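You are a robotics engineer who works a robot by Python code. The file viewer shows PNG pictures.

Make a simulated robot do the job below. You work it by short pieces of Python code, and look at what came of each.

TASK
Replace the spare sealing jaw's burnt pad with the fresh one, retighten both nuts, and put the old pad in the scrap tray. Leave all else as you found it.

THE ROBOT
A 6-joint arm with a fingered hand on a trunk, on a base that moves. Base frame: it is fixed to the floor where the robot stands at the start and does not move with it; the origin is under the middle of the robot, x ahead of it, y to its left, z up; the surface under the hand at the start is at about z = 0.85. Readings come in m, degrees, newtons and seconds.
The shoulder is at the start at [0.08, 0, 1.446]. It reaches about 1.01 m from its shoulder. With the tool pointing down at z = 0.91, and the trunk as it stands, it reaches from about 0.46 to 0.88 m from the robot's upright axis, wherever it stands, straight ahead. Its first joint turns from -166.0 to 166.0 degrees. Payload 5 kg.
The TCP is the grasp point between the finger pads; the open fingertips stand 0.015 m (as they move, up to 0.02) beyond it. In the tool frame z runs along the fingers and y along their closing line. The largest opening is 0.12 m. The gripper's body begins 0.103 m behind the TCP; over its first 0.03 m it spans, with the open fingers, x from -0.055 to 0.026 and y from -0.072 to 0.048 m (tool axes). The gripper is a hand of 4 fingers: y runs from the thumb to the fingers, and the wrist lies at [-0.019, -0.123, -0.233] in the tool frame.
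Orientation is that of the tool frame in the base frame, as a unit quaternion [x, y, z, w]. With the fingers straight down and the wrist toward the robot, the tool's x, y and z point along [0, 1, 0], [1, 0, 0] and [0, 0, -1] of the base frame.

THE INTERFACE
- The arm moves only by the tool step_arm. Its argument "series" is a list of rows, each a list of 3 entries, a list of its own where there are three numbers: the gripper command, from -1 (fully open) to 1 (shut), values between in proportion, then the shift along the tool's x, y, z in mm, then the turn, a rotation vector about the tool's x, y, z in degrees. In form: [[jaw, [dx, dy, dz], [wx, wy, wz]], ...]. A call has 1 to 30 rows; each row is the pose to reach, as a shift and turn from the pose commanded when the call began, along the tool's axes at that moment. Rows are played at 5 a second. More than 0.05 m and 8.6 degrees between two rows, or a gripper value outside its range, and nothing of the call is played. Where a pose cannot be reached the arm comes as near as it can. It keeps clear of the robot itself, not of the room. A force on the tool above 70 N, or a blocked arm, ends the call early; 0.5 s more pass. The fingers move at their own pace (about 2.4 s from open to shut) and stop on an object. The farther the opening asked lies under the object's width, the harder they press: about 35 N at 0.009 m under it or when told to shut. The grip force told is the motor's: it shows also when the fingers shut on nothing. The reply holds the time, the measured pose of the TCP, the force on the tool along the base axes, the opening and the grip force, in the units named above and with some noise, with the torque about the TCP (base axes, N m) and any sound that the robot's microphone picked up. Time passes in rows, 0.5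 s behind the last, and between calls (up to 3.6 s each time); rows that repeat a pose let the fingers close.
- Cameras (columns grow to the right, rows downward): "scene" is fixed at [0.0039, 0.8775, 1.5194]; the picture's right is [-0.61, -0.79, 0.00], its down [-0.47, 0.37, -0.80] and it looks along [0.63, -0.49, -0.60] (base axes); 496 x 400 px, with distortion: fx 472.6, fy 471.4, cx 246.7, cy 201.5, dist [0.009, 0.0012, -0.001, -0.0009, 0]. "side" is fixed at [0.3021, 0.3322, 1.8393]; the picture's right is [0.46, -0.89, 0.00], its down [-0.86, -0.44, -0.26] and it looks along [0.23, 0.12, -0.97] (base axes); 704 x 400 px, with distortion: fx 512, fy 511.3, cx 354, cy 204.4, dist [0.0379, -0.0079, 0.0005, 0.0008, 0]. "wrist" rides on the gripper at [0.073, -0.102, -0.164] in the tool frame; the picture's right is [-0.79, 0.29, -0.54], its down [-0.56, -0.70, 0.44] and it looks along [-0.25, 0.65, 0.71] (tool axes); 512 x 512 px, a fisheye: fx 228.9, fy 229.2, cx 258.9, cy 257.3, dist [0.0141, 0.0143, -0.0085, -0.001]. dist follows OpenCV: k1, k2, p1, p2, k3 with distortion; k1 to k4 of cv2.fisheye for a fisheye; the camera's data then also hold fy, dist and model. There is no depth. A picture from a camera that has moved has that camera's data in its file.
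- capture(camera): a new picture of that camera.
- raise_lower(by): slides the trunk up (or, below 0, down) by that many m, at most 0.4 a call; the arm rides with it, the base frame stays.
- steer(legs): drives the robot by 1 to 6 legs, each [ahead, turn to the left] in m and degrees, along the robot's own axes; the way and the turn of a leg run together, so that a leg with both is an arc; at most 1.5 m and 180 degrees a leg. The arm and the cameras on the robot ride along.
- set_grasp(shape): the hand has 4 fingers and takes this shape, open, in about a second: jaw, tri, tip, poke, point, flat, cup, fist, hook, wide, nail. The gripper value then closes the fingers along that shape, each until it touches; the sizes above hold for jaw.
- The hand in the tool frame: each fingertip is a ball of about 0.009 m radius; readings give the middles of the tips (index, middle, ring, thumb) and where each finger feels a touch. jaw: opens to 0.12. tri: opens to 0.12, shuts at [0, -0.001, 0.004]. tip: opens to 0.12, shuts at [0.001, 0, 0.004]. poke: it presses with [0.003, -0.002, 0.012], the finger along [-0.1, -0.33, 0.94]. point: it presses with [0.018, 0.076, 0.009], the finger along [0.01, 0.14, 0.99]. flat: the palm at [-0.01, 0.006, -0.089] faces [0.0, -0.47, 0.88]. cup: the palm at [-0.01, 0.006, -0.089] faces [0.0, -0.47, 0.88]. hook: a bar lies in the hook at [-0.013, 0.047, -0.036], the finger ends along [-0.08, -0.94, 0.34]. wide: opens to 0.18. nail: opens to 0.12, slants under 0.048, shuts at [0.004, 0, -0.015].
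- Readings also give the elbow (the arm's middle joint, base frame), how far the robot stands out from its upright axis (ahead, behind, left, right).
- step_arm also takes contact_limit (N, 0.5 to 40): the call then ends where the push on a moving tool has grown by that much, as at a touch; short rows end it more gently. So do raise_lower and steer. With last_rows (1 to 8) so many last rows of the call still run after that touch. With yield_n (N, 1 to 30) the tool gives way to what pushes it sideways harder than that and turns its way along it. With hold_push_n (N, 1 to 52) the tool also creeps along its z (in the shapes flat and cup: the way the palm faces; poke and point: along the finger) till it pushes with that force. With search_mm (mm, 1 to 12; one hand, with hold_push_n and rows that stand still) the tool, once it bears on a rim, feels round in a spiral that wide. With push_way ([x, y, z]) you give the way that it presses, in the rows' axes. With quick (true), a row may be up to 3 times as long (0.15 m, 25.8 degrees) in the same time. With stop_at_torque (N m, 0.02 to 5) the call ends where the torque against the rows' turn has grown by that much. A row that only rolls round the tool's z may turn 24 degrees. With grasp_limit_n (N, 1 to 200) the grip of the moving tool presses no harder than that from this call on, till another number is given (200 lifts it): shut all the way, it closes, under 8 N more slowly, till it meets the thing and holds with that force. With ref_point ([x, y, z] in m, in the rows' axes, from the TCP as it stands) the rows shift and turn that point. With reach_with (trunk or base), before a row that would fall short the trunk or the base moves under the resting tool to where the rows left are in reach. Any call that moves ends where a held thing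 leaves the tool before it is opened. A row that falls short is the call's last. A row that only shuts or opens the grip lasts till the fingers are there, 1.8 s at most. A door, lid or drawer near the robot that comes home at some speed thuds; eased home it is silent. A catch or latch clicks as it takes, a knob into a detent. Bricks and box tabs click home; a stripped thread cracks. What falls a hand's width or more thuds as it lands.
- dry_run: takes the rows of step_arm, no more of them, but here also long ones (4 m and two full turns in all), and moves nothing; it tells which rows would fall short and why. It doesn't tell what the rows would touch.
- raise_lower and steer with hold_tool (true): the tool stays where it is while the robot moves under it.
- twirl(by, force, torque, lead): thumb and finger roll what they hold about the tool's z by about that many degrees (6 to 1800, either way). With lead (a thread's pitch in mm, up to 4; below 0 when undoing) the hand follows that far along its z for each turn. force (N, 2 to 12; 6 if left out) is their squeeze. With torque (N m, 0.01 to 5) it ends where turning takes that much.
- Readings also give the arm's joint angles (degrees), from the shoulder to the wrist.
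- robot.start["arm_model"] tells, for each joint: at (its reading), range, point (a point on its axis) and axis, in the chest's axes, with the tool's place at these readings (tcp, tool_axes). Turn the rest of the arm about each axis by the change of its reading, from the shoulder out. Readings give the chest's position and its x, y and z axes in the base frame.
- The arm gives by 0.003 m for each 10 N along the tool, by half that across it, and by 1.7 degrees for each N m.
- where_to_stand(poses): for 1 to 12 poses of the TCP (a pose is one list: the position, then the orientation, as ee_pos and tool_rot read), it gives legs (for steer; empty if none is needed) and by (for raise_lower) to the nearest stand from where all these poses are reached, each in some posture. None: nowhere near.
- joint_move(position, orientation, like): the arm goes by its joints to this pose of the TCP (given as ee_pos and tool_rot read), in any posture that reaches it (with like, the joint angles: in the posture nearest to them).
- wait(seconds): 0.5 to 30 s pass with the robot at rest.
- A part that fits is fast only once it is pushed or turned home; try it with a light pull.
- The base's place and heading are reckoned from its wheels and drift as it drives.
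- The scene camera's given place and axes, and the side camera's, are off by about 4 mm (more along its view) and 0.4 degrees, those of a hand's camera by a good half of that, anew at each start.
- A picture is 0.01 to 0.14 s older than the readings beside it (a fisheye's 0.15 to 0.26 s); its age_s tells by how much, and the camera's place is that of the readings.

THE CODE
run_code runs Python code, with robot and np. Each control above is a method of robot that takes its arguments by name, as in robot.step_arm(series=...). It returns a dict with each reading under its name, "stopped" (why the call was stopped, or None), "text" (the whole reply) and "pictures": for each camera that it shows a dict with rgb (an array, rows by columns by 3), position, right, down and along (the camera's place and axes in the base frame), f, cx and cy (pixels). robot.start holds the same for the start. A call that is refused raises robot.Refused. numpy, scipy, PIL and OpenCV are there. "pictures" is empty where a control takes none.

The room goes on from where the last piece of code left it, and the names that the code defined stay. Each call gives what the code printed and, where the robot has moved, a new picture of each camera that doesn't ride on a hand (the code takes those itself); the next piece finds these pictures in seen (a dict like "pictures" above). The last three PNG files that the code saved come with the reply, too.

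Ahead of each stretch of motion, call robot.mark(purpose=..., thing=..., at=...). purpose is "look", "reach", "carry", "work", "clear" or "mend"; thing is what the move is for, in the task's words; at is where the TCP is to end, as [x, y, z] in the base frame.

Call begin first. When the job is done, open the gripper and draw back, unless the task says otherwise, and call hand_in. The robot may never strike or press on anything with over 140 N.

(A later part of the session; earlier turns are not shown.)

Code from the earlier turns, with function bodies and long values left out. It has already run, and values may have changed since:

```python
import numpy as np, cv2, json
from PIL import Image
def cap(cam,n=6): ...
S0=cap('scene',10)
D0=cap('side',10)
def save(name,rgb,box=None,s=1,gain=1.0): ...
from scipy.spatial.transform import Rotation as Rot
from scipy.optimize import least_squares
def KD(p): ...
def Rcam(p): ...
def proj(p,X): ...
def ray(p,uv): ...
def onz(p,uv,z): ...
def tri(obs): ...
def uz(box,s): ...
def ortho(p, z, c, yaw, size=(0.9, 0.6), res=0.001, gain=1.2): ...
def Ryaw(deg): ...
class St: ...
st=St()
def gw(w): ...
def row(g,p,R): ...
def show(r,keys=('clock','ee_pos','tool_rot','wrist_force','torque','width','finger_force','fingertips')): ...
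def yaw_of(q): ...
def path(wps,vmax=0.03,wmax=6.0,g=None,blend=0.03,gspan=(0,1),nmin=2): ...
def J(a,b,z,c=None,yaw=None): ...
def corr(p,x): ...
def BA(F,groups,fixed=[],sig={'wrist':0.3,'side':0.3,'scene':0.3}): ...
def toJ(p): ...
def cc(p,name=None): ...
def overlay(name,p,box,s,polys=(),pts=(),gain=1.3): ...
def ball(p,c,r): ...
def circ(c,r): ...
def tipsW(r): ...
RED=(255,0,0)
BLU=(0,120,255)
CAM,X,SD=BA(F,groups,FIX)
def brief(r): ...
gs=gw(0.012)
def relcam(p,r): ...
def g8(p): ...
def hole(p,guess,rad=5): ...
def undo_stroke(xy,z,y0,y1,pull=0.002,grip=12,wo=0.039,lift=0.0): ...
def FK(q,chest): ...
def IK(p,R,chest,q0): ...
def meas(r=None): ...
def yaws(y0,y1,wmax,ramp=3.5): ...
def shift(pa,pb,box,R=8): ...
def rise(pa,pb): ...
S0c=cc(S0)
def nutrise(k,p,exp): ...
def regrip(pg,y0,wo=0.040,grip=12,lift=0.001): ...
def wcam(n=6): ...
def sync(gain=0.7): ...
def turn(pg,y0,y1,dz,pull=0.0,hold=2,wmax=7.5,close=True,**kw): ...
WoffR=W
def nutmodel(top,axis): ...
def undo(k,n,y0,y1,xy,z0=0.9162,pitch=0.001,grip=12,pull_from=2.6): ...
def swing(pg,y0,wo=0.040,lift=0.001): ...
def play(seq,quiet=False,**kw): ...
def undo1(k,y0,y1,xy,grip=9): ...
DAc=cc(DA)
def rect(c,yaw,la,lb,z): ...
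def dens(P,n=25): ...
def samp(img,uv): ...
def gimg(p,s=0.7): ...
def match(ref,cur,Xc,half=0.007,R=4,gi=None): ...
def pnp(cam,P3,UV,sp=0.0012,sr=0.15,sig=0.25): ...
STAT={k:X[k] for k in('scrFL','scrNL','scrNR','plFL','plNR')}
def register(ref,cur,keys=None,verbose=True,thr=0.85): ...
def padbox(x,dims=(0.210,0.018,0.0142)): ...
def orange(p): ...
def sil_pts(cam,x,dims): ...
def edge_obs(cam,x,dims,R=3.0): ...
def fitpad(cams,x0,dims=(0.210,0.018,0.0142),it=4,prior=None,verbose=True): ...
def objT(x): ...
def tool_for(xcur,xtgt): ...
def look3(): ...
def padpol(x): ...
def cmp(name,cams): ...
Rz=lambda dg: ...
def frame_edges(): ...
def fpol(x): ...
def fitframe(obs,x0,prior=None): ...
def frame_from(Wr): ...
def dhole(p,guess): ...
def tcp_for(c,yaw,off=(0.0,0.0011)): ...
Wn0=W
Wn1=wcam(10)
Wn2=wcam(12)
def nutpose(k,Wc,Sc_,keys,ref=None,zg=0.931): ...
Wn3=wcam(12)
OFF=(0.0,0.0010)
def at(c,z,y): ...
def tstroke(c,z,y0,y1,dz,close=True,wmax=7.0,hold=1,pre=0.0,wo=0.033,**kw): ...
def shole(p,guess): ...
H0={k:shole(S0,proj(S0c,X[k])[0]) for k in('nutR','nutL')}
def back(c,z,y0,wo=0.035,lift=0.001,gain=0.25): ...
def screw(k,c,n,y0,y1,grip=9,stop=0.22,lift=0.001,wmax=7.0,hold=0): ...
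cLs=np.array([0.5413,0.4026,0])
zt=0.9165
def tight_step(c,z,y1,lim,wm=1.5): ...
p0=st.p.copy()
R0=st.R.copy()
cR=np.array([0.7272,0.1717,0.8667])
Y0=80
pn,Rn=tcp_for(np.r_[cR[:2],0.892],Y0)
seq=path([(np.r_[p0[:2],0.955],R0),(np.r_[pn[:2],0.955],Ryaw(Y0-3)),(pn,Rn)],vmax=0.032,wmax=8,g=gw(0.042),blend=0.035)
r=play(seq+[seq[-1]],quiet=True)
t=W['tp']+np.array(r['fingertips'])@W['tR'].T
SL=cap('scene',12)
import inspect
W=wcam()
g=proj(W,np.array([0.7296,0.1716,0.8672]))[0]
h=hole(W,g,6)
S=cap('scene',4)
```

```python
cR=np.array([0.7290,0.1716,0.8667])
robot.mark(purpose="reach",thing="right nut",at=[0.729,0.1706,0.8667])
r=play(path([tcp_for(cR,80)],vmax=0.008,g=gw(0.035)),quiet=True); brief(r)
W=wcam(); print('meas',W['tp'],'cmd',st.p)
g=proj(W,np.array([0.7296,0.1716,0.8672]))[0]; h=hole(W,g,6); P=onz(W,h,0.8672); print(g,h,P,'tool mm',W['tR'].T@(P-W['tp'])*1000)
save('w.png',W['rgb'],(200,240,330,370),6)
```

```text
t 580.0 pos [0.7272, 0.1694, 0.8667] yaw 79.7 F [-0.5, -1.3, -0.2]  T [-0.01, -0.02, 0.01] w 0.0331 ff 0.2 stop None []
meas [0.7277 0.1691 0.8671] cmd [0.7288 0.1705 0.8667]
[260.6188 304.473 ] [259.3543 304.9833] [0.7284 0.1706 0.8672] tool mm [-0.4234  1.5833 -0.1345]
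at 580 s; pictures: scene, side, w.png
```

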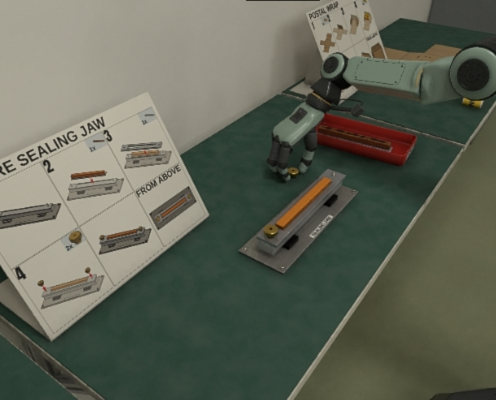

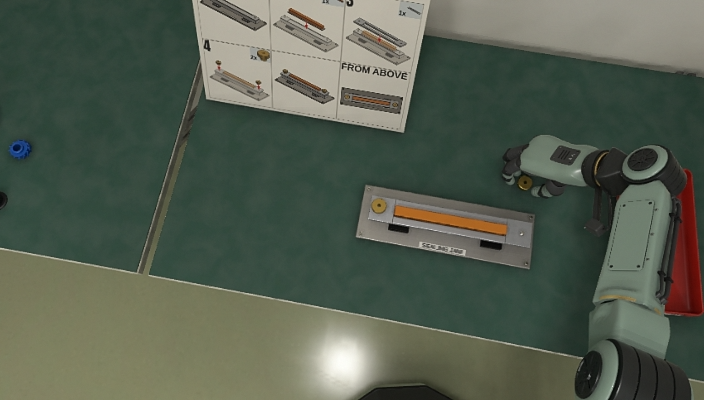

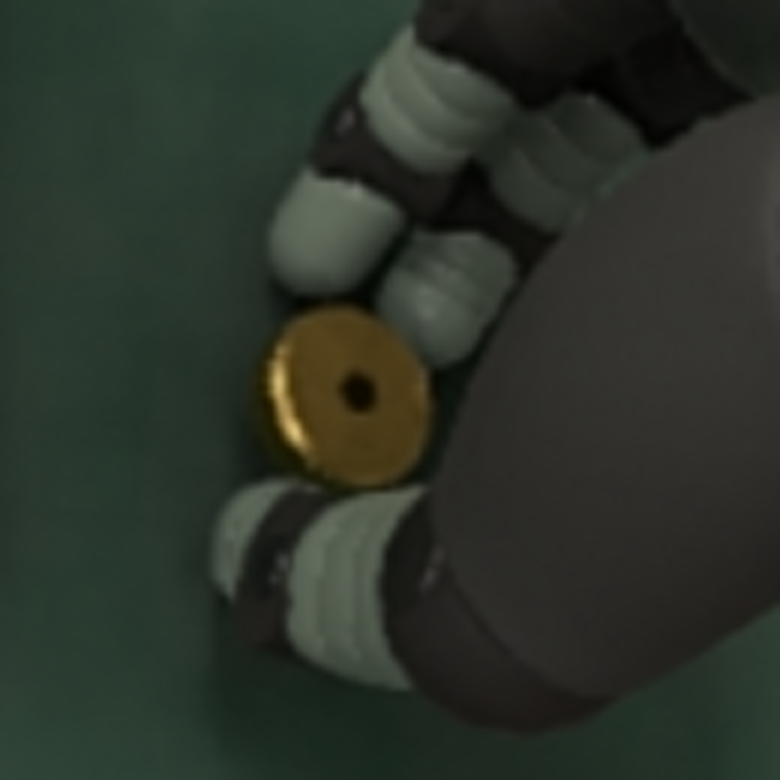

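```python
p=st.p.copy(); R=st.R
r=play([(gw(0.029),p,R),(gs,p,R),(gs,p,R)],quiet=True,grasp_limit_n=7); brief(r); print(np.round(np.array(r['fingertips'])*1000,1).tolist())
W=wcam(); h=hole(W,(259,305),6); P=onz(W,h,0.8672); print(h,P,'tool mm',W['tR'].T@(P-W['tp'])*1000, W['tp'], st.p)
save('w.png',W['rgb'],(200,240,330,370),6)
```

```text
t 581.5 pos [0.7271, 0.1695, 0.8667] yaw 79.7 F [-0.8, -0.2, -0.3] [-0.01, 0.1, -0.21] T [-0.01, 0.01, 0.01] w 0.024 ff 7.0 stop None ['touch: [[0.0064, 0.0148, 0.0044], [-0.0078, 0.0148, 0.0042], -, [0.0008, -0.0114, 0.0028]]']
[[10.7, 21.4, 3.5], [-10.8, 21.2, 3.3], [-33.0, -7.1, -73.2], [0.6, -18.9, 2.4]]
[259.5019 303.1604] [0.7282 0.1725 0.8672] tool mm [ 0.0339  3.3167 -0.1297] [0.7276 0.1692 0.8671] [0.7288 0.1705 0.8667]
at 581 s; pictures: scene, side, w.png
```

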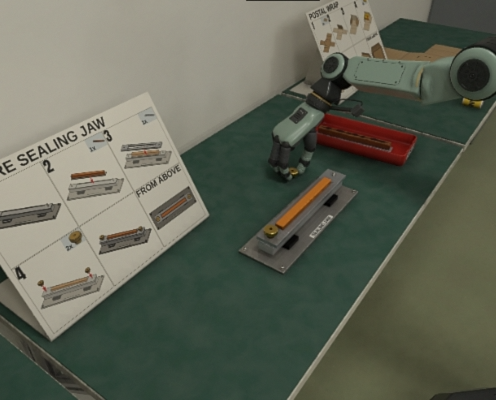

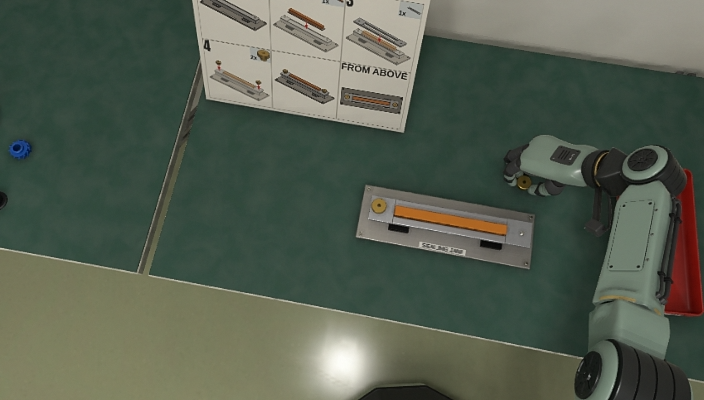

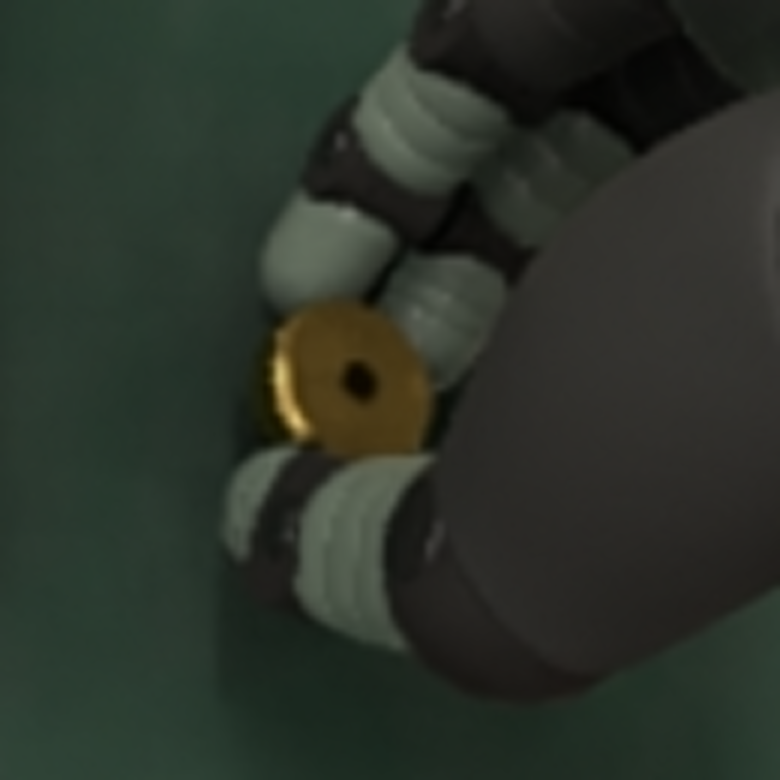

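```python
for p_,r_ in st.log:
    if 470<r_['clock']<530:
        print(r_['clock'],r_['ee_pos'],'%.0f'%yaw_of(r_['tool_rot']),r_['width'],r_['finger_force'],[l for l in r_['text'].split('\n') if l.startswith('touch')], np.round(np.array(r_['fingertips'])[[0,1,3]]*1000,1).tolist())
W2=wcam(12); print(hole(W2,(259,304),6))
Sc=cap('scene',10); Sd=cap('side',10)
a=[cv2.resize(np.clip(x,0,255),(720,720),interpolation=cv2.INTER_CUBIC) for x in (W2['rgb'][280:330,232:282]*1.4,Sc['rgb'][158:188,278:308]*1.4,Sd['rgb'][168:198,510:540]*1.4)]
Image.fromarray(np.clip(np.hstack(a),0,255).astype(np.uint8)).save('m.png')
```

```text
472.8 [0.5397, 0.4045, 0.9185] -42 0.0199 8.8 ['touch: [[0.0078, 0.0125, 0.0049], [-0.0084, 0.013, 0.0037], -, [0.0001, -0.012, 0.003]]'] [[11.1, 19.0, 4.9], [-12.1, 18.6, 3.3], [0.3, -19.4, 2.7]]
476.9 [0.5408, 0.4024, 0.9193] 72 0.0361 0.1 [] [[11.7, 26.8, 5.7], [-11.0, 27.2, 5.1], [-0.8, -27.9, 4.1]]
482.0 [0.5404, 0.4029, 0.9176] -42 0.0211 9.1 ['touch: [[0.0071, 0.0121, 0.0044], [-0.0099, 0.0159, 0.0044], -, [0.0014, -0.0134, 0.0027]]'] [[11.1, 17.9, 4.2], [-11.5, 18.1, 4.3], [-0.7, -20.1, 2.7]]
486.1 [0.5411, 0.4003, 0.9187] 72 0.0366 0.1 [] [[11.7, 25.6, 3.8], [-11.5, 27.1, 4.1], [-0.1, -27.7, 3.5]]
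492.0 [0.5413, 0.4047, 0.9181] -42 0.0203 9.1 ['touch: [[0.0074, 0.0126, 0.0049], [-0.01, 0.0179, 0.0064], -, [0.0, -0.0124, 0.0029]]'] [[11.6, 17.6, 5.2], [-11.9, 18.1, 3.8], [-0.3, -20.4, 3.3]]
496.1 [0.541, 0.4007, 0.918] 72 0.037 0.1 [] [[10.7, 26.4, 4.8], [-10.3, 27.6, 4.7], [-0.2, -27.7, 3.1]]
501.4 [0.5394, 0.4026, 0.9164] -42 0.0208 8.8 ['touch: [[0.008, 0.012, 0.0031], [-0.01, 0.0197, 0.0058], -, [0.0003, -0.0122, 0.0026]]'] [[11.6, 19.7, 4.1], [-9.8, 17.9, 3.5], [-0.2, -19.9, 3.0]]
505.4 [0.5411, 0.4012, 0.9176] 72 0.0352 0.2 [] [[11.9, 25.8, 5.2], [-10.9, 26.2, 5.4], [0.8, -27.8, 3.1]]
510.5 [0.5407, 0.4033, 0.9174] -42 0.0193 8.9 ['touch: [[0.0069, 0.0122, 0.0054], [-0.0107, 0.0181, 0.0052], -, [0.0005, -0.0121, 0.0027]]'] [[10.7, 17.8, 4.8], [-11.0, 18.0, 5.4], [-0.4, -20.4, 3.3]]
514.5 [0.5399, 0.4026, 0.9172] 72 0.0366 0.1 [] [[10.2, 27.0, 5.4], [-10.6, 26.9, 4.8], [-0.6, -27.5, 2.5]]
520.8 [0.5412, 0.4028, 0.9167] -42 0.0213 9.4 ['touch: [[0.0074, 0.0116, 0.005], [-0.0106, 0.0208, 0.0043], -, [0.0014, -0.012, 0.004]]'] [[12.2, 16.7, 4.9], [-10.6, 17.3, 3.9], [0.9, -21.2, 3.7]]
524.7 [0.5411, 0.4003, 0.9162] 72 0.0361 0.2 ['touch: [-, -, -, [0.0049, -0.033, 0.0157]]'] [[12.5, 26.5, 4.2], [-12.0, 27.1, 4.8], [0.0, -28.1, 3.4]]
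529.2 [0.5397, 0.4021, 0.916] -10 0.0226 14.1 ['touch: [[0.0079, 0.0143, 0.0043], [-0.0071, 0.0134, 0.0035], -, [-0.0011, -0.0111, 0.0026]]'] [[10.7, 19.9, 3.9], [-11.0, 20.0, 4.2], [1.0, -17.6, 3.1]]
[259.5003 303.1613]
at 581 s; pictures: none, as the robot has not moved
```

```python
for p_,r_ in st.log:
    if 395<r_['clock']<470:
        print(r_['clock'],r_['ee_pos'],'%.0f'%yaw_of(r_['tool_rot']),r_['width'],r_['finger_force'],[l for l in r_['text'].split('\n') if l.startswith('touch')], np.round(np.array(r_['fingertips'])[[0,1,3]]*1000,1).tolist())
Image.open('m.png').resize((1500,500)).save('m2.png')
```

```text
398.2 [0.5157, 0.4889, 0.8914] 72 0.043 0.0 [] [[10.7, 29.8, 5.1], [-11.5, 30.1, 4.0], [0.2, -30.8, 2.6]]
399.7 [0.5159, 0.4892, 0.8657] 72 0.033 0.1 [] [[11.1, 26.8, 4.9], [-10.8, 26.5, 5.5], [-0.6, -27.2, 4.4]]
401.4 [0.5141, 0.488, 0.866] 72 0.0227 5.0 ['touch: [[0.0081, 0.0116, 0.0053], [-0.0065, 0.0124, 0.0045], -, [-0.0001, -0.0123, 0.0026]]'] [[11.3, 19.1, 4.9], [-10.9, 19.1, 4.8], [-0.2, -20.6, 2.2]]
404.3 [0.5417, 0.4014, 0.9308] 72 0.0224 7.1 ['touch: [[0.0081, 0.0126, 0.0046], [-0.0077, 0.0133, 0.0035], -, [-0.0002, -0.0119, 0.0025]]'] [[11.8, 17.7, 4.9], [-10.9, 19.1, 4.7], [-0.1, -20.2, 2.8]]
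407.6 [0.5409, 0.4025, 0.9211] 72 0.0227 6.4 ['touch: [[0.0075, 0.0119, 0.0036], [-0.0082, 0.0115, 0.0039], -, [0.0004, -0.0121, 0.0031]]'] [[11.5, 18.2, 4.2], [-12.3, 19.3, 4.1], [-0.1, -20.2, 2.8]]
413.7 [0.5396, 0.4026, 0.9203] -42 0.0215 6.6 ['touch: [[0.0077, 0.0142, 0.0049], [-0.0082, 0.0118, 0.004], -, [0.0012, -0.0119, 0.0032]]'] [[10.3, 18.8, 5.4], [-10.5, 18.9, 4.1], [1.6, -20.6, 2.7]]
417.8 [0.542, 0.4001, 0.9195] 72 0.0354 0.1 [] [[13.0, 27.2, 4.9], [-12.1, 27.2, 5.3], [0.0, -27.8, 3.9]]
422.9 [0.5421, 0.4029, 0.9178] -42 0.0214 9.0 ['touch: [[0.0066, 0.0117, 0.0038], [-0.0092, 0.0121, 0.0051], -, [0.0006, -0.0133, 0.0033]]'] [[11.3, 16.8, 5.2], [-11.4, 17.2, 4.8], [-0.2, -21.6, 2.6]]
427.0 [0.5407, 0.402, 0.9196] 72 0.0364 0.1 [] [[11.6, 26.0, 4.7], [-10.8, 26.3, 4.9], [-0.2, -28.2, 2.5]]
434.0 [0.5419, 0.4039, 0.9187] -42 0.0196 9.0 ['touch: [[0.0068, 0.0127, 0.0047], [-0.0069, 0.0124, 0.0046], -, [-0.0014, -0.0128, 0.0038]]'] [[11.3, 18.1, 5.0], [-11.8, 18.7, 4.0], [-0.3, -19.8, 3.2]]
438.1 [0.5417, 0.401, 0.9185] 72 0.037 0.1 [] [[10.2, 25.9, 4.1], [-10.7, 26.8, 4.9], [-0.1, -28.0, 3.0]]
442.0 [0.5407, 0.4012, 0.9188] 16 0.0195 8.0 ['touch: [[0.0083, 0.0124, 0.005], [-0.0078, 0.0126, 0.0038], -, [0.0003, -0.0122, 0.0038]]'] [[10.5, 17.2, 4.2], [-12.1, 18.4, 3.6], [1.3, -20.0, 4.4]]
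445.5 [0.5409, 0.403, 0.9186] -42 0.0207 7.8 ['touch: [[0.0083, 0.0125, 0.0036], [-0.0079, 0.012, 0.0044], -, [-0.0006, -0.0117, 0.0027]]'] [[11.2, 17.7, 4.3], [-12.1, 18.4, 4.8], [-0.4, -19.1, 2.7]]
449.5 [0.5412, 0.4024, 0.9206] 73 0.0348 0.1 [] [[11.1, 25.8, 5.1], [-11.2, 27.3, 5.2], [-0.3, -28.0, 4.8]]
454.6 [0.5409, 0.4038, 0.9179] -42 0.0205 6.6 ['touch: [[0.0067, 0.0131, 0.0036], [-0.0085, 0.0129, 0.0039], -, [0.0007, -0.0125, 0.0042]]'] [[10.7, 17.5, 3.9], [-11.2, 18.9, 4.4], [-0.9, -19.8, 3.1]]
458.6 [0.5419, 0.4023, 0.9186] 72 0.0364 0.1 [] [[11.2, 27.0, 4.8], [-12.4, 27.2, 5.2], [0.2, -28.1, 2.5]]
463.5 [0.5412, 0.4039, 0.9192] -42 0.0212 8.9 ['touch: [[0.0082, 0.0129, 0.0054], [-0.0084, 0.0136, 0.0038], -, [-0.0006, -0.013, 0.0041]]'] [[10.8, 18.7, 4.8], [-12.3, 17.2, 4.0], [1.4, -19.8, 3.1]]
467.6 [0.541, 0.4029, 0.9196] 72 0.0334 0.0 [] [[11.0, 25.7, 4.7], [-11.0, 27.4, 5.2], [-0.2, -28.3, 3.6]]
at 581 s; pictures: m2.png
```

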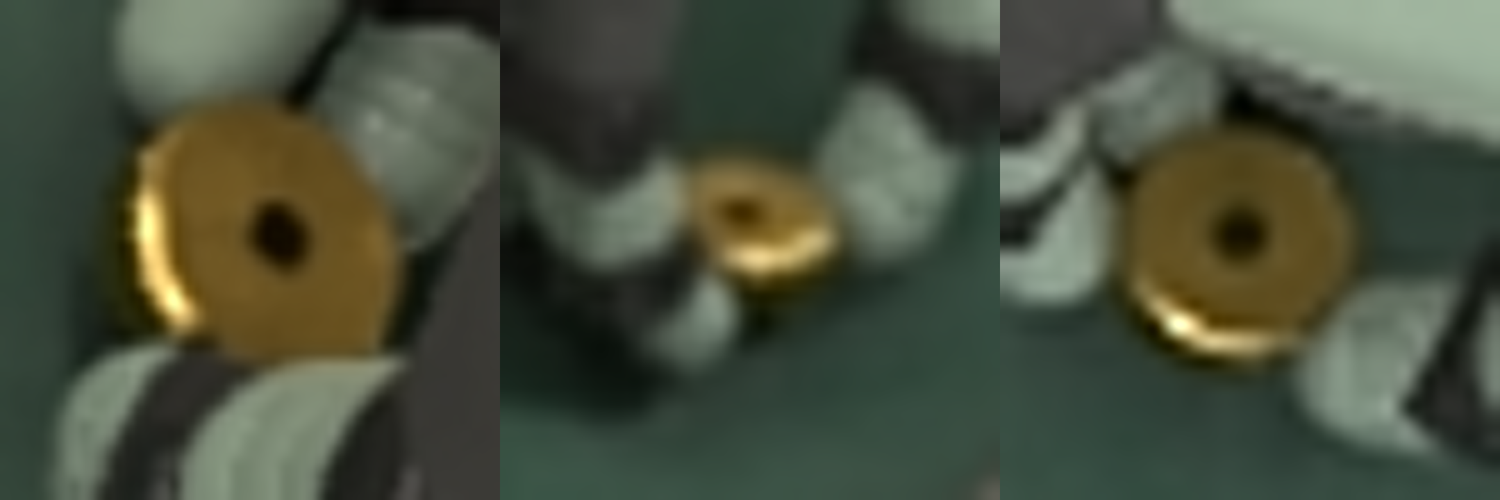

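```python
cands=[]
for k,v in list(globals().items()):
    if isinstance(v,dict) and 'tp' in v and 'rgb' in v:
        print(k,np.round(v['tp'],4),round(yaw_of(Rot.from_matrix(v['tR']).as_quat()),1)); cands.append(k)
tiles=[]
for k in cands:
    v=globals()[k]; t=cv2.resize(np.clip(v['rgb'][280:330,232:282]*1.5,0,255).astype(np.float32),(400,400),interpolation=cv2.INTER_CUBIC)
    t=np.clip(t,0,255).astype(np.uint8).copy(); cv2.putText(t,k,(5,25),0,0.8,(255,255,255),2); tiles.append(t)
while len(tiles)%4: tiles.append(np.zeros((400,400,3),np.uint8))
Image.fromarray(np.vstack([np.hstack(tiles[i:i+4]) for i in range(0,len(tiles),4)])).save('m.png')
```

```text
W2 [0.7276 0.1692 0.8671] 79.7
W [0.7276 0.1692 0.8671] 79.7
WoffR [0.6188 0.1437 0.9231] 80.1
WrR [0.7252 0.1776 0.8659] 16.9
WL1 [0.5421 0.4022 0.9393] -46.2
WrL [0.5159 0.4903 0.8662] 16.8
WF0 [0.5803 0.2728 0.9448] 16.8
WF1 [0.582  0.2746 0.8978] 16.8
WF2 [0.5814 0.2719 0.8982] 16.7
WF3 [0.5813 0.2727 0.9279] 16.8
WT0 [ 0.6248 -0.1401  0.8969] 21.4
WT1 [ 0.6249 -0.1409  0.8889] 21.4
WP0 [0.5786 0.273  0.9311] 17.0
WP1 [0.5802 0.273  0.906 ] 17.0
WP2 [0.5801 0.2735 0.9068] 16.4
WP3 [0.5805 0.272  0.9308] 16.6
WN0 [0.6795 0.398  0.891 ] 19.8
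WN1 [0.6836 0.4014 0.8697] 19.6
WN2 [0.6823 0.3987 0.8683] 19.8
WQ0 [0.5812 0.2727 0.9164] 16.5
WQ0r [0.5812 0.2727 0.9164] 16.5
WP0r [0.5786 0.273  0.9311] 17.0
WP2r [0.5801 0.2735 0.9068] 16.4
WQ1 [0.5818 0.2727 0.9119] 17.5
WQ2 [0.5798 0.2728 0.9091] 17.5
WQ3 [0.5799 0.2736 0.9087] 18.1
WQ4 [0.5792 0.2737 0.9072] 18.0
WG0 [0.5803 0.2737 0.9218] 16.9
WG1 [0.5811 0.2708 0.9119] 16.4
WG2 [0.581  0.2711 0.8964] 16.3
WG3 [0.5808 0.2717 0.8951] 16.4
Wn0 [0.5154 0.489  0.8659] 72.0
Wn1 [0.514  0.4884 0.8664] 72.0
Wn2 [0.5414 0.4009 0.9306] 72.0
Wr [0.5399 0.4023 0.9212] 72.0
Wn3 [0.5399 0.4023 0.9212] 72.0
at 581 s; pictures: none, as the robot has not moved
```

```python
def tile(v,k,c=None):
    h=hole(v,(259,304),6)
    M=np.array([[12,0,300-12*h[0]],[0,12,250-12*h[1]]],np.float32)
    t=cv2.warpAffine(np.asarray(v['rgb'],np.float32),M,(500,500),flags=cv2.INTER_CUBIC)
    t=np.clip(255*(np.clip(t,0,255)/200)**0.7,0,255).astype(np.uint8).copy()
    for x in range(0,500,50):
        for y in range(0,500,50): cv2.circle(t,(x,y),1,(255,0,0),-1)
    cv2.putText(t,k+' %.1f %.1f'%tuple(h),(5,25),0,0.8,(255,255,255),2); return t
Image.fromarray(np.vstack([np.hstack([tile(Wn0,'L free'),tile(Wn1,'L held'),tile(W2,'R held')]),np.hstack([tile(Wn2,'L hover'),tile(Wn3,'L on stud'),tile(WoffR,'R off')])])).save('m.png')
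```

```text
at 581 s; pictures: m.png
```

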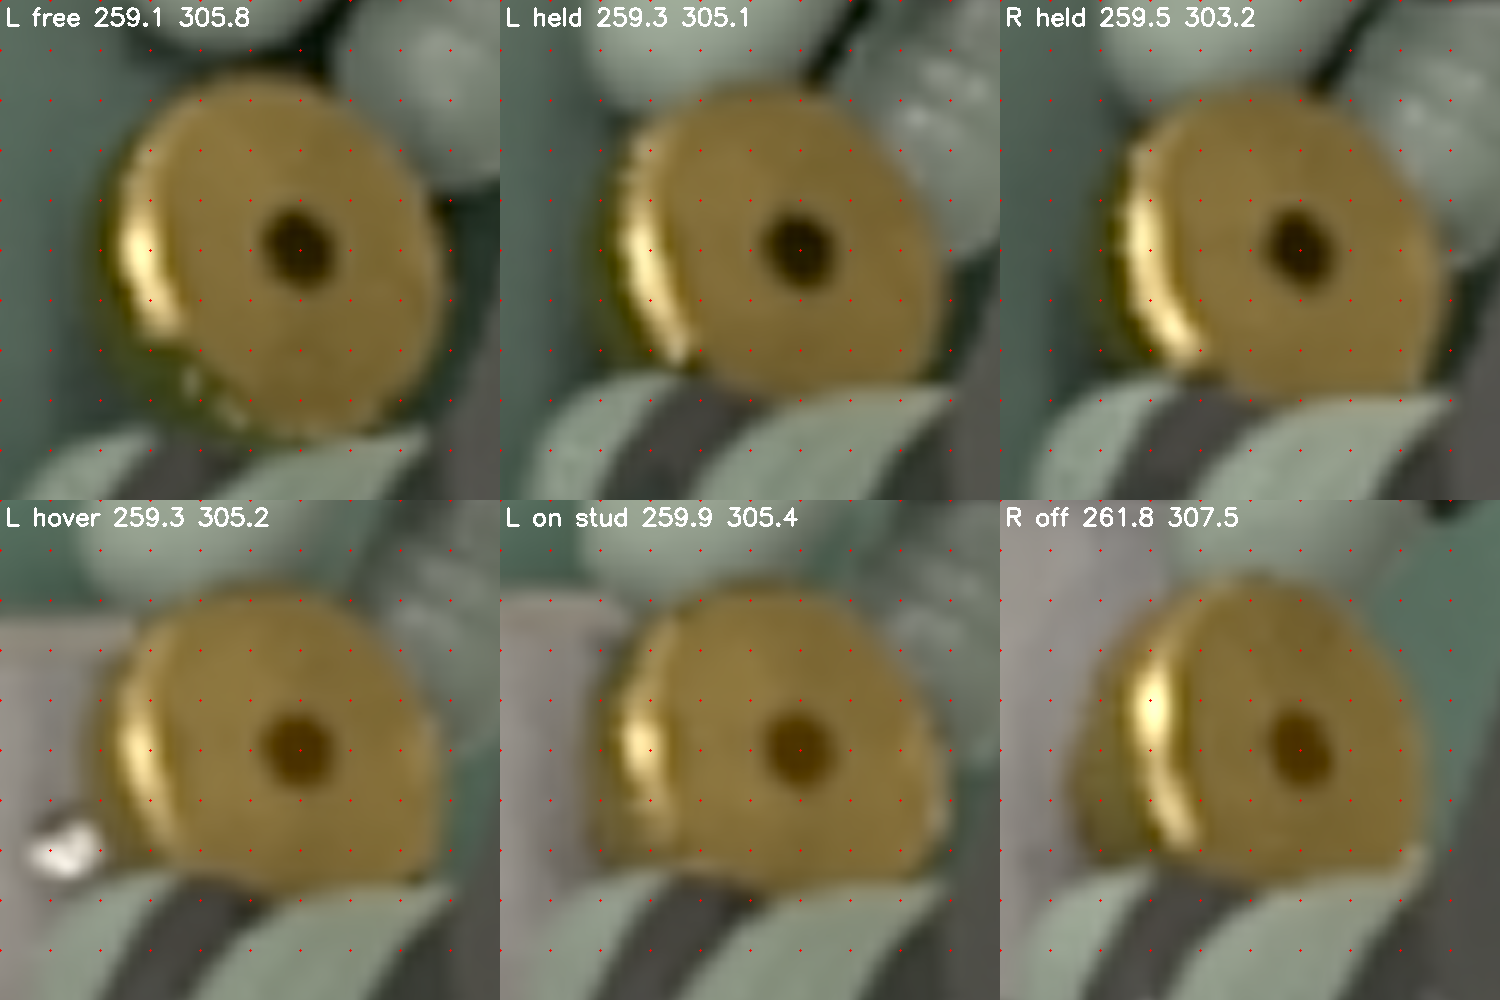

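```python
OFFR=(0.0,0.0028)
cS=np.array([0.6192,0.1440,0.9305])
pH,RH=tcp_for(cS,80,OFFR)
robot.mark(purpose="carry",thing="right nut",at=[float(x) for x in np.round(pH-[0,0,0.0095],4)])
p=st.p.copy()
seq=path([(p+[0,0,0.078],st.R),(pH+[0,0,0.018],RH),(pH,RH)],vmax=0.022,blend=0.035)
print(len(seq), [np.round(s[1],3).tolist() for s in seq])
r=play(seq,quiet=True); brief(r)
Wc=wcam(8); Sc=cap('scene',12); print(Wc['tp'],st.p, hole(Wc,(259,304),6))
save('w.png',Wc['rgb'],(180,220,340,380),5)
try:
    P_,Wr=nutpose('nutR',Wc,Sc,['scrNR','plNR','lab4','blk3','blk4'],zg=0.931)
except Exception as e: print('ERR',e)
print(list(STAT.keys()))
```

```text
12 [[0.729, 0.171, 0.872], [0.729, 0.171, 0.884], [0.729, 0.171, 0.903], [0.727, 0.17, 0.923], [0.717, 0.167, 0.939], [0.699, 0.163, 0.946], [0.68, 0.158, 0.946], [0.661, 0.152, 0.947], [0.642, 0.147, 0.947], [0.624, 0.143, 0.945], [0.619, 0.141, 0.935], [0.619, 0.141, 0.93]]
t 584.2 pos [0.6181, 0.1404, 0.9313] yaw 79.6 F [0.3, -0.2, -1.2]  T [-0.01, 0.01, 0.0] w 0.024 ff 6.9 stop None ['touch: [[0.0071, 0.0155, 0.004], [-0.008, 0.0134, 0.0044], -, [0.0013, -0.0109, 0.0027]]']
[0.6182 0.141  0.9312] [0.6187 0.1412 0.9305] [259.457  303.5891]
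reg n 5 shift mm [ 0.9  -0.11  0.2 ] rot [ 0.03 -0.08 -0.03] rms 2.18
top rel stud mm (x,y), z [2.28 2.01] 0.9281 res [-0.5  0.  -0.4 -0.5] | wrist only at tool z -0.8: [0.71 0.42] | scene [11.58  1.24]
['scrFL', 'scrNL', 'scrNR', 'plFL', 'plNR', 'jawNL', 'jawFL', 'jawNR', 'jawFR', 'lab1', 'lab2', 'lab3', 'lab4', 'blk1', 'blk2', 'blk3', 'blk4', 'plNL']
at 584 s; pictures: scene, side, w.png
```

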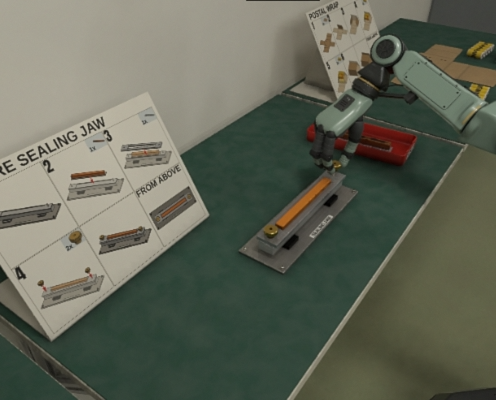

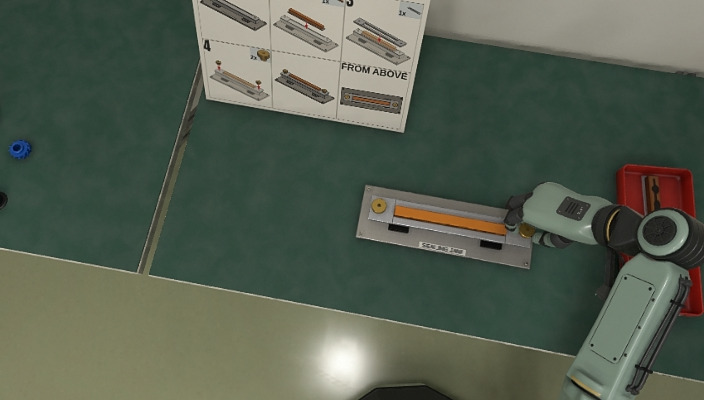

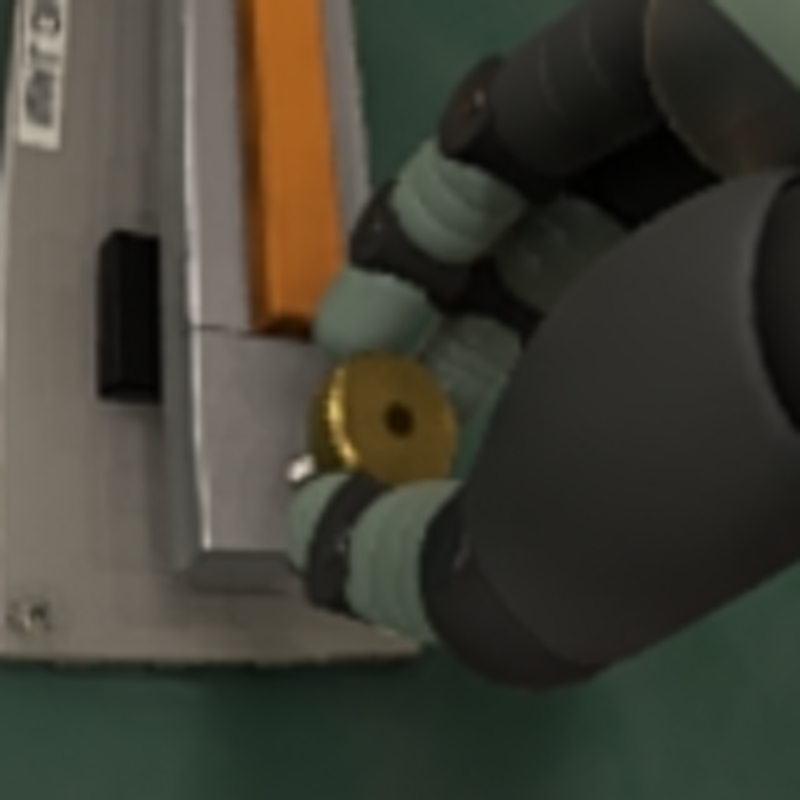

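```python
Sd=cap('side',16); Sc=cap('scene',16)
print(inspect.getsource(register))
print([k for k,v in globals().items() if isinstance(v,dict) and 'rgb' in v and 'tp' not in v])
print(H0, proj(S0c,X['nutR']), proj(S0c,np.r_[X['nutR'][:2],0.932]))
a=[cv2.resize(np.clip(x,0,255).astype(np.float32),(720,720),interpolation=cv2.INTER_CUBIC) for x in (Sc['rgb'][150:186,316:352]*1.5,Sd['rgb'][212:248,508:544]*1.5)]
Image.fromarray(np.clip(np.hstack(a),0,255).astype(np.uint8)).save('m.png')
```

```text
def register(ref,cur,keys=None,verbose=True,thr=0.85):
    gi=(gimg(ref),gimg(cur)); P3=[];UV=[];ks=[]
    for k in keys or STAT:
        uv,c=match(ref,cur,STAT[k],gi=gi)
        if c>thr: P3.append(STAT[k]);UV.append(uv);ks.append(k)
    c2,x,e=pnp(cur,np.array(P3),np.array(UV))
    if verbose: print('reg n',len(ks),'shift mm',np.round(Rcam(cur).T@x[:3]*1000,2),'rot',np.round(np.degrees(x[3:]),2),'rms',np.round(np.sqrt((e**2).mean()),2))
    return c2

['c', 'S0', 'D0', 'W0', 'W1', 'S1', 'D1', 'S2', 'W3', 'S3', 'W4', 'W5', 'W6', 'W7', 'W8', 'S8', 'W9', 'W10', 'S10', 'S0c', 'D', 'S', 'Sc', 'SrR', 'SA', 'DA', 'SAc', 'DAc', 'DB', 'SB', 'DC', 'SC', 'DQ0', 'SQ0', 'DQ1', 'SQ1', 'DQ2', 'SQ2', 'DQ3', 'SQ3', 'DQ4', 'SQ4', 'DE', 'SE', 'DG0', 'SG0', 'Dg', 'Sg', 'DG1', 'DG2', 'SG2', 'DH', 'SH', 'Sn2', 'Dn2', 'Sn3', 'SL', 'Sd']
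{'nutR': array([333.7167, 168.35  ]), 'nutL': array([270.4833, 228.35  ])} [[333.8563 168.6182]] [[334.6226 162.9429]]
at 584 s; pictures: m.png
```

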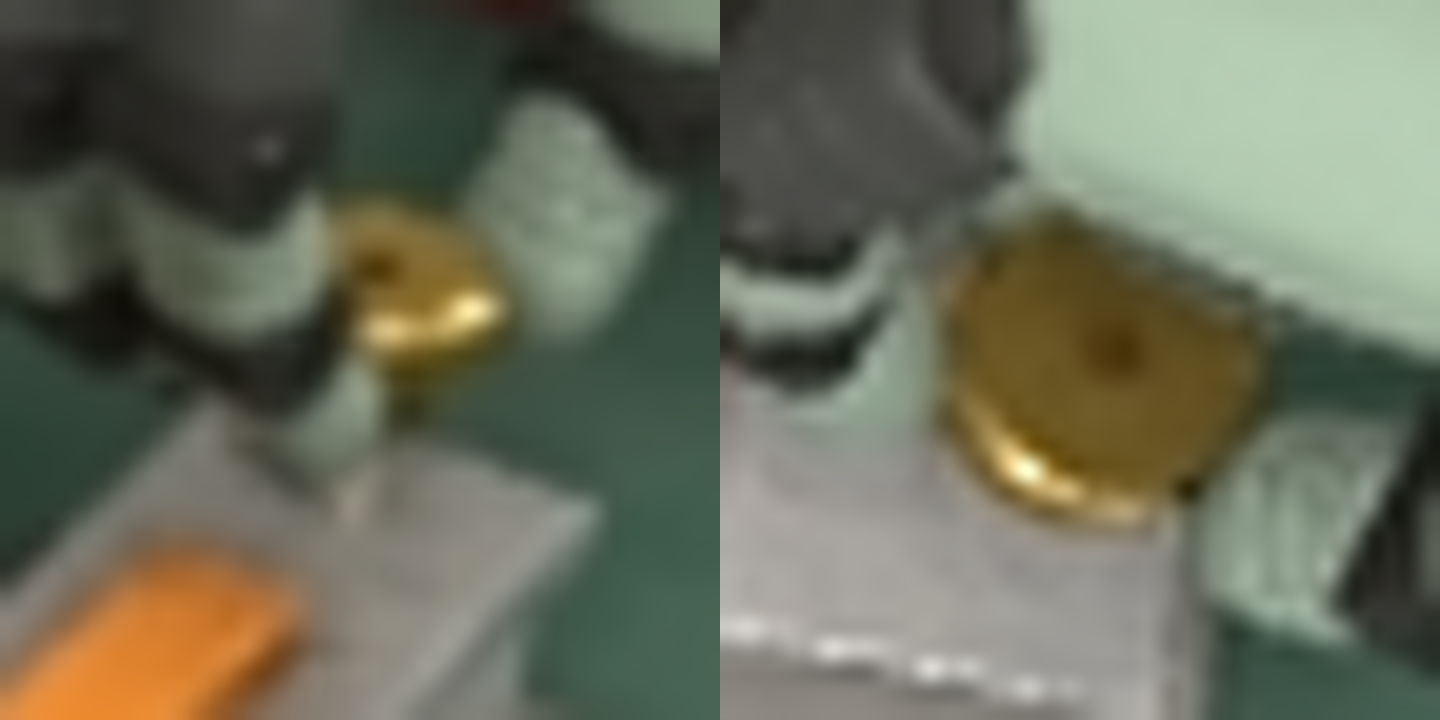

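```python
def chole(p,guess,rad=3.2,sig=None):
    g=np.asarray(p['rgb'],np.float32)[...,:2].sum(2); c=np.array(guess,float)
    yy,xx=np.mgrid[:g.shape[0],:g.shape[1]]
    for i in range(5):
        rr=np.hypot(xx-c[0],yy-c[1]); bg=np.median(g[(rr>rad*0.85)&(rr<rad*1.3)]); m=rr<rad*0.85
        wt=np.clip(bg-g,0,None)*m; wt=np.where(wt>0.3*wt.max(),wt,0)
        c=np.array([(wt*xx).sum(),(wt*yy).sum()])/wt.sum()
    return c
g0=proj(DAc,X['nutR'])[0]; hD0=chole(D0,g0); hD=chole(Sd,(527.1,229.0)); print(g0,hD0,shole(D0,g0),hD,shole(Sd,(527.1,229)))
hS=shole(Sc,(334.3,162.9)); print(hS)
bD=hD0-g0; bS=H0['nutR']-proj(S0c,X['nutR'])[0]
f=lambda P_: np.r_[(proj(DAc,P_)[0]+bD-hD),(proj(S0c,P_)[0]+bS-hS)]
o=least_squares(f,np.r_[X['nutR'][:2],0.931],x_scale=0.001); print('fixed cams: rel stud mm',(o.x-X['nutR'])*1000,o.fun)
# wrist: register against several references
for name in ['WP0r','WP1','WP2r','WQ0r','WG3','WoffR']:
    for keys in (['scrNR','plNR','lab4','blk3','blk4','jawNR','lab3'],None):
        try:
            Wr_=register(globals()[name],Wc,keys=keys,thr=0.8); h=hole(Wc,(259,304),6)
            print(name,np.round((onz(Wr_,h,o.x[2])-X['nutR'])*1000,2))
        except Exception as e: print(name,'ERR',e)
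h=hole(Wc,(259,304),6); print('unregistered',np.round((onz(Wc,h,Wc['tp'][2]+0.0005)-X['nutR'])*1000,2))
print('stud proj',proj(Wc,np.r_[X['nutR'][:2],0.9055]),proj(Wc,np.r_[X['nutR'][:2],0.8968]))
```

```text
[524.3543 230.8008] [524.4798 230.9928] [524.55 230.95] [527.2999 228.0258] [527.45   229.2167]
[332.9833 163.95  ]
fixed cams: rel stud mm [ 4.0777 -0.3659  9.9961] [-0.0056 -0.0515  0.0625  0.0225]
reg n 7 shift mm [0.97 0.12 0.78] rot [ 0.07 -0.05 -0.02] rms 1.79
WP0r [ 3.83  3.45 10.  ]
reg n 13 shift mm [1.13 0.15 1.06] rot [ 0.08  0.   -0.04] rms 1.52
WP0r [ 3.94  3.52 10.  ]
reg n 6 shift mm [ 1.38 -0.06  1.35] rot [0.03 0.01 0.07] rms 1.18
WP1 [ 4.39  3.7  10.  ]
reg n 11 shift mm [1.51 0.02 1.5 ] rot [0.05 0.05 0.03] rms 1.23
WP1 [ 4.42  3.7  10.  ]
reg n 6 shift mm [1.32 0.17 1.15] rot [ 0.03 -0.    0.07] rms 1.19
WP2r [ 4.25  3.84 10.  ]
reg n 11 shift mm [1.39 0.29 1.27] rot [0.06 0.03 0.02] rms 1.22
WP2r [ 4.24  3.81 10.  ]
reg n 7 shift mm [0.96 0.22 0.85] rot [ 0.06 -0.04 -0.  ] rms 1.88
WQ0r [ 3.84  3.64 10.  ]
reg n 12 shift mm [1.12 0.31 1.  ] rot [ 0.07  0.01 -0.02] rms 1.65
WQ0r [ 3.89  3.68 10.  ]
reg n 6 shift mm [ 0.41 -1.11  1.86] rot [-0.02  0.01 -0.  ] rms 5.55
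WG3 [ 3.61  3.09 10.  ]
reg n 14 shift mm [-0.16 -2.08  3.15] rot [ 0.05 -0.08  0.03] rms 4.28
WG3 [ 4.22  2.69 10.  ]
reg n 7 shift mm [-0.28 -0.54  3.16] rot [-0.03  0.01  0.07] rms 0.43
WoffR [ 3.7   4.44 10.  ]
reg n 17 shift mm [-0.14 -1.36  2.88] rot [-0.13 -0.04 -0.14] rms 0.75
WoffR [ 3.66  3.86 10.  ]
unregistered [-0.9   0.16 15.46]
stud proj [[245.7065 311.6749]] [[241.4418 313.8683]]
at 584 s; pictures: none, as the robot has not moved
```

```python
def blob(p,guess,rad=1.6,U=20):
    g=np.asarray(p['rgb'],np.float32)[...,0]; u0,v0=int(round(guess[0])),int(round(guess[1]))
    up=cv2.resize(g[v0-6:v0+7,u0-6:u0+7],None,fx=U,fy=U,interpolation=cv2.INTER_LANCZOS4); up=cv2.GaussianBlur(up,(0,0),0.45*U)
    c=(np.array(guess)-[u0-6,v0-6]+0.5)*U-0.5; yy,xx=np.mgrid[:13*U,:13*U]; up[np.hypot(xx-c[0],yy-c[1])>rad*U*0.6]=1e9
    v,u=np.unravel_index(up.argmin(),up.shape); return np.array([(u+.5)/U-.5+u0-6,(v+.5)/U-.5+v0-6])
hS=blob(Sc,(334.25,162.85)); hD=blob(Sd,(527.0,229.0)); hS0=blob(S0,H0['nutR']); hD0=blob(D0,(524.5,231.0)); print(hS,hD,hS0,hD0)
bD=hD0-proj(DAc,X['nutR'])[0]; bS=hS0-proj(S0c,X['nutR'])[0]
f=lambda P_: np.r_[(proj(DAc,P_)[0]+bD-hD),(proj(S0c,P_)[0]+bS-hS)]
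o=least_squares(f,np.r_[X['nutR'][:2],0.931],x_scale=0.001); print('fixed cams: rel stud mm',(o.x-X['nutR'])*1000,o.fun)
o2=least_squares(lambda q:f(np.r_[q,0.9317]),X['nutR'][:2],x_scale=0.001); print('z fixed',(o2.x-X['nutR'][:2])*1000,o2.fun)
# wrist: stud against hole, compared with the left nut's hover
def vis(W_,k,name):
    t=cv2.resize(np.clip(W_['rgb'][280:340,220:280]*1.3,0,255).astype(np.float32),(720,720),interpolation=cv2.INTER_CUBIC); t=np.clip(t,0,255).astype(np.uint8).copy()
    h=hole(W_,(259,304),6); top=onz(W_,h,W_['tp'][2]+0.0005)
    for z in (0.9055,0.8968):
        for a_ in np.linspace(0,2*np.pi,24):
            q=(proj(W_,np.r_[top[:2]+0.003*np.array([np.cos(a_),np.sin(a_)]),z])[0]-[220,280]+0.5)*12; cv2.circle(t,(int(q[0]),int(q[1])),1,(255,0,0),-1)
    return t
Image.fromarray(np.hstack([vis(Wn2,'nutL','L'),vis(Wc,'nutR','R')])).save('m.png')
```

```text
[334.075 162.975] [527.625 228.975] [333.725 168.225] [524.625 230.925]
fixed cams: rel stud mm [ 1.235  -0.5875 13.6503] [-0.0093 -0.0857  0.1042  0.0374]
z fixed [0.4524 0.0856] [-0.1951 -0.0919  0.2348 -0.3866]
at 584 s; pictures: m.png
```

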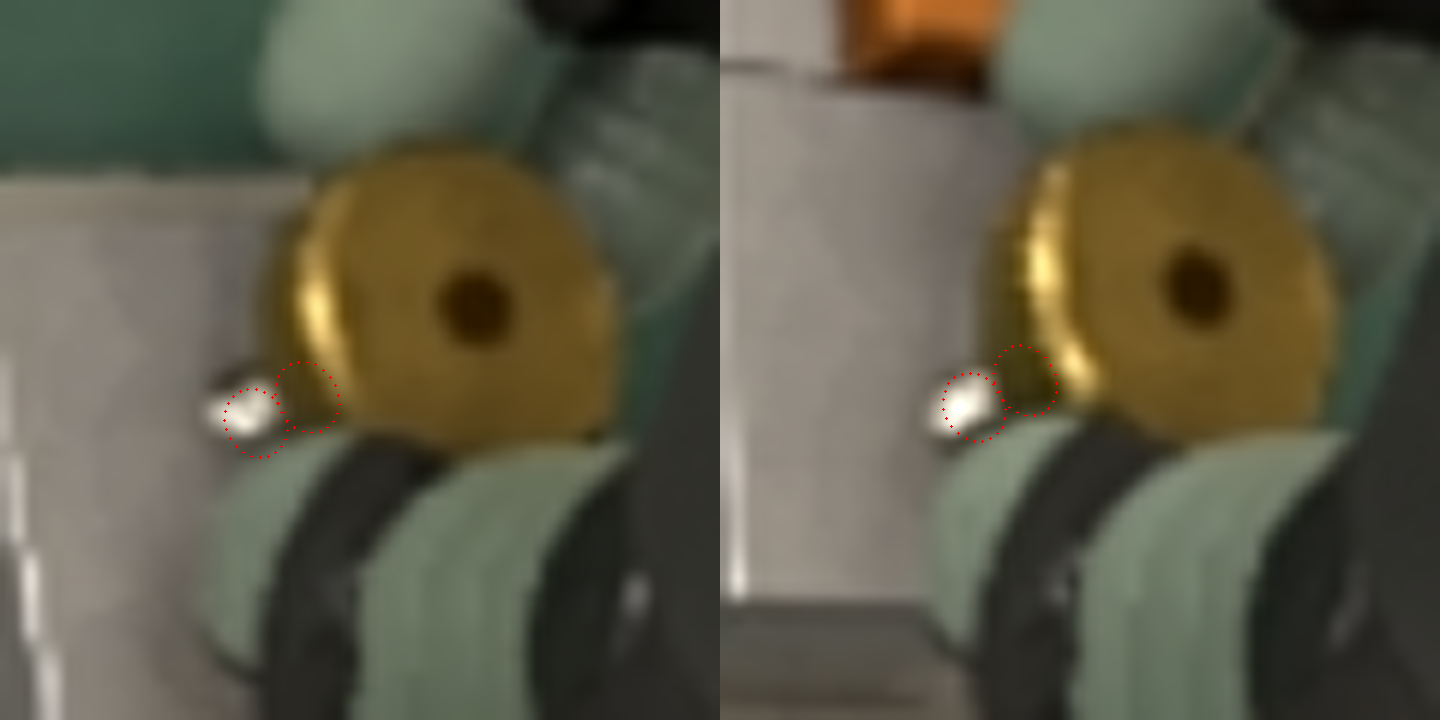

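```python
p0=st.p.copy(); R=st.R; d=np.array([-0.0006,0.0,0])
zs=[0.929,0.9275,0.926,0.925,0.924,0.923,0.922,0.921,0.920,0.919]
seq=[(gs,np.r_[(p0+d*min(1,(i+1)/2))[:2],z],R) for i,z in enumerate(zs)]
r=play(seq,quiet=True,contact_limit=3); brief(r)
Wc=wcam(8); Sc=cap('scene',16); Sd=cap('side',16); print(Wc['tp'],st.p,hole(Wc,(259,304),6))
a=[cv2.resize(np.clip(x,0,255).astype(np.float32),(540,540),interpolation=cv2.INTER_CUBIC) for x in (Sc['rgb'][150:186,316:352]*1.5,Sd['rgb'][212:248,508:544]*1.5,Wc['rgb'][280:340,220:280]*1.3)]
Image.fromarray(np.clip(np.hstack(a),0,255).astype(np.uint8)).save('m.png')
```

```text
t 586.7 pos [0.6171, 0.141, 0.922] yaw 79.6 F [0.8, -0.3, 1.6]  T [0.03, -0.01, -0.04] w 0.0212 ff 6.9 stop stopped in row 10: the force on the tool changed by as much as was asked; the commanded pose now lies on the row's line, as far along as the tool got ['touch: [[0.0071, 0.0155, 0.0045], [-0.0084, 0.0152, 0.0055], -, [-0.0001, -0.0118, 0.0028]]', "stopped in row 10: the force on the tool changed by as much as was asked; the commanded pose now lies on the row's line, as far along as the tool got"]
[0.6174 0.1415 0.9217] [0.6174 0.1415 0.9217] [259.5356 303.6396]
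at 587 s; pictures: scene, side, m.png
```

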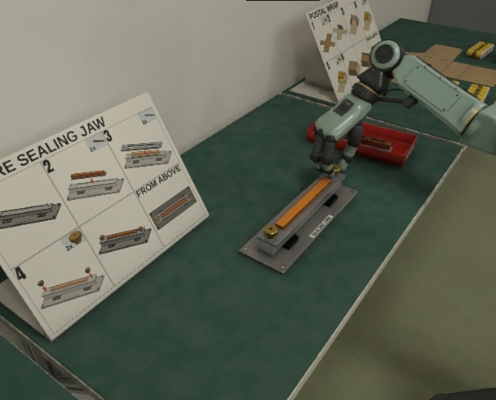

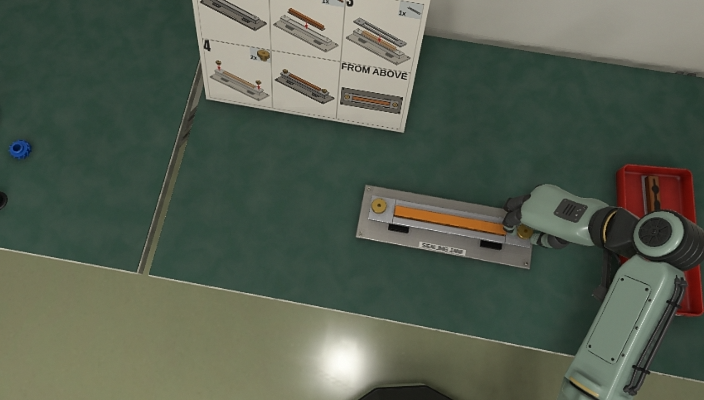

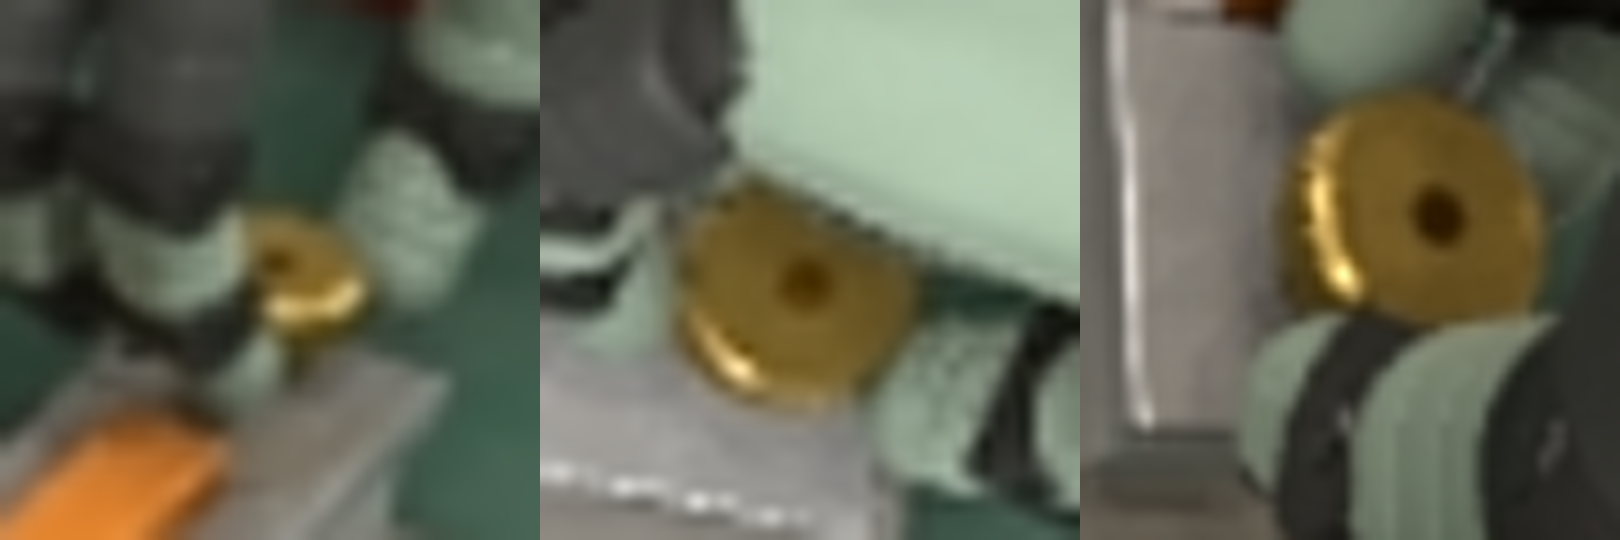

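```python
def fixpos(Sc,Sd,gS,gD):
    hS=blob(Sc,gS); hD=blob(Sd,gD)
    f=lambda P_: np.r_[(proj(DAc,P_)[0]+bD-hD),(proj(S0c,P_)[0]+bS-hS)]
    o=least_squares(f,np.r_[X['nutR'][:2],0.92],x_scale=0.001); print(hS,hD,'rel seat mm',np.round((o.x-X['nutR'])*1000,2),np.round(o.fun,2)); return o.x
fixpos(Sc,Sd,(272/15+316-.5,263/15+150-.5),((806-540)/15+508-.5,280/15+212-.5))
print(nutrise('nutR',Sc,4.3))
h=hole(Wc,(259,304),6); P=onz(Wc,h,Wc['tp'][2]+0.0005); print(P,Wc['tR'].T@(P-Wc['tp'])*1000)
print(st.p+st.R@np.array([0,0.0028,0]), st.last['joints'] if 'joints' in st.last else st.last.keys())
```

```text
[333.725 167.075] [525.475 230.025] rel seat mm [ 1.16 -0.3   2.65] [ 0.01  0.12 -0.14 -0.05]
(3.2220199202215456, 0.12306527937004816)
[0.6178 0.1442 0.9222] [ 0.0156  2.6643 -0.5013]
[0.6179 0.1443 0.9217] dict_keys(['stopped', 'text', 'clock', 'ee_pos', 'tool_rot', 'wrist_force', 'torque', 'width', 'finger_force', 'shape', 'fingertips', 'touch', 'joint angles', 'elbow', "joints allow a turn about the tool's z of", 'trunk travel left (down, up)', 'robot x, y, heading', 'stands out', 'chest position', 'chest axes', 'stopped in row 10', 'pictures'])
at 587 s; pictures: none, as the robot has not moved
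```

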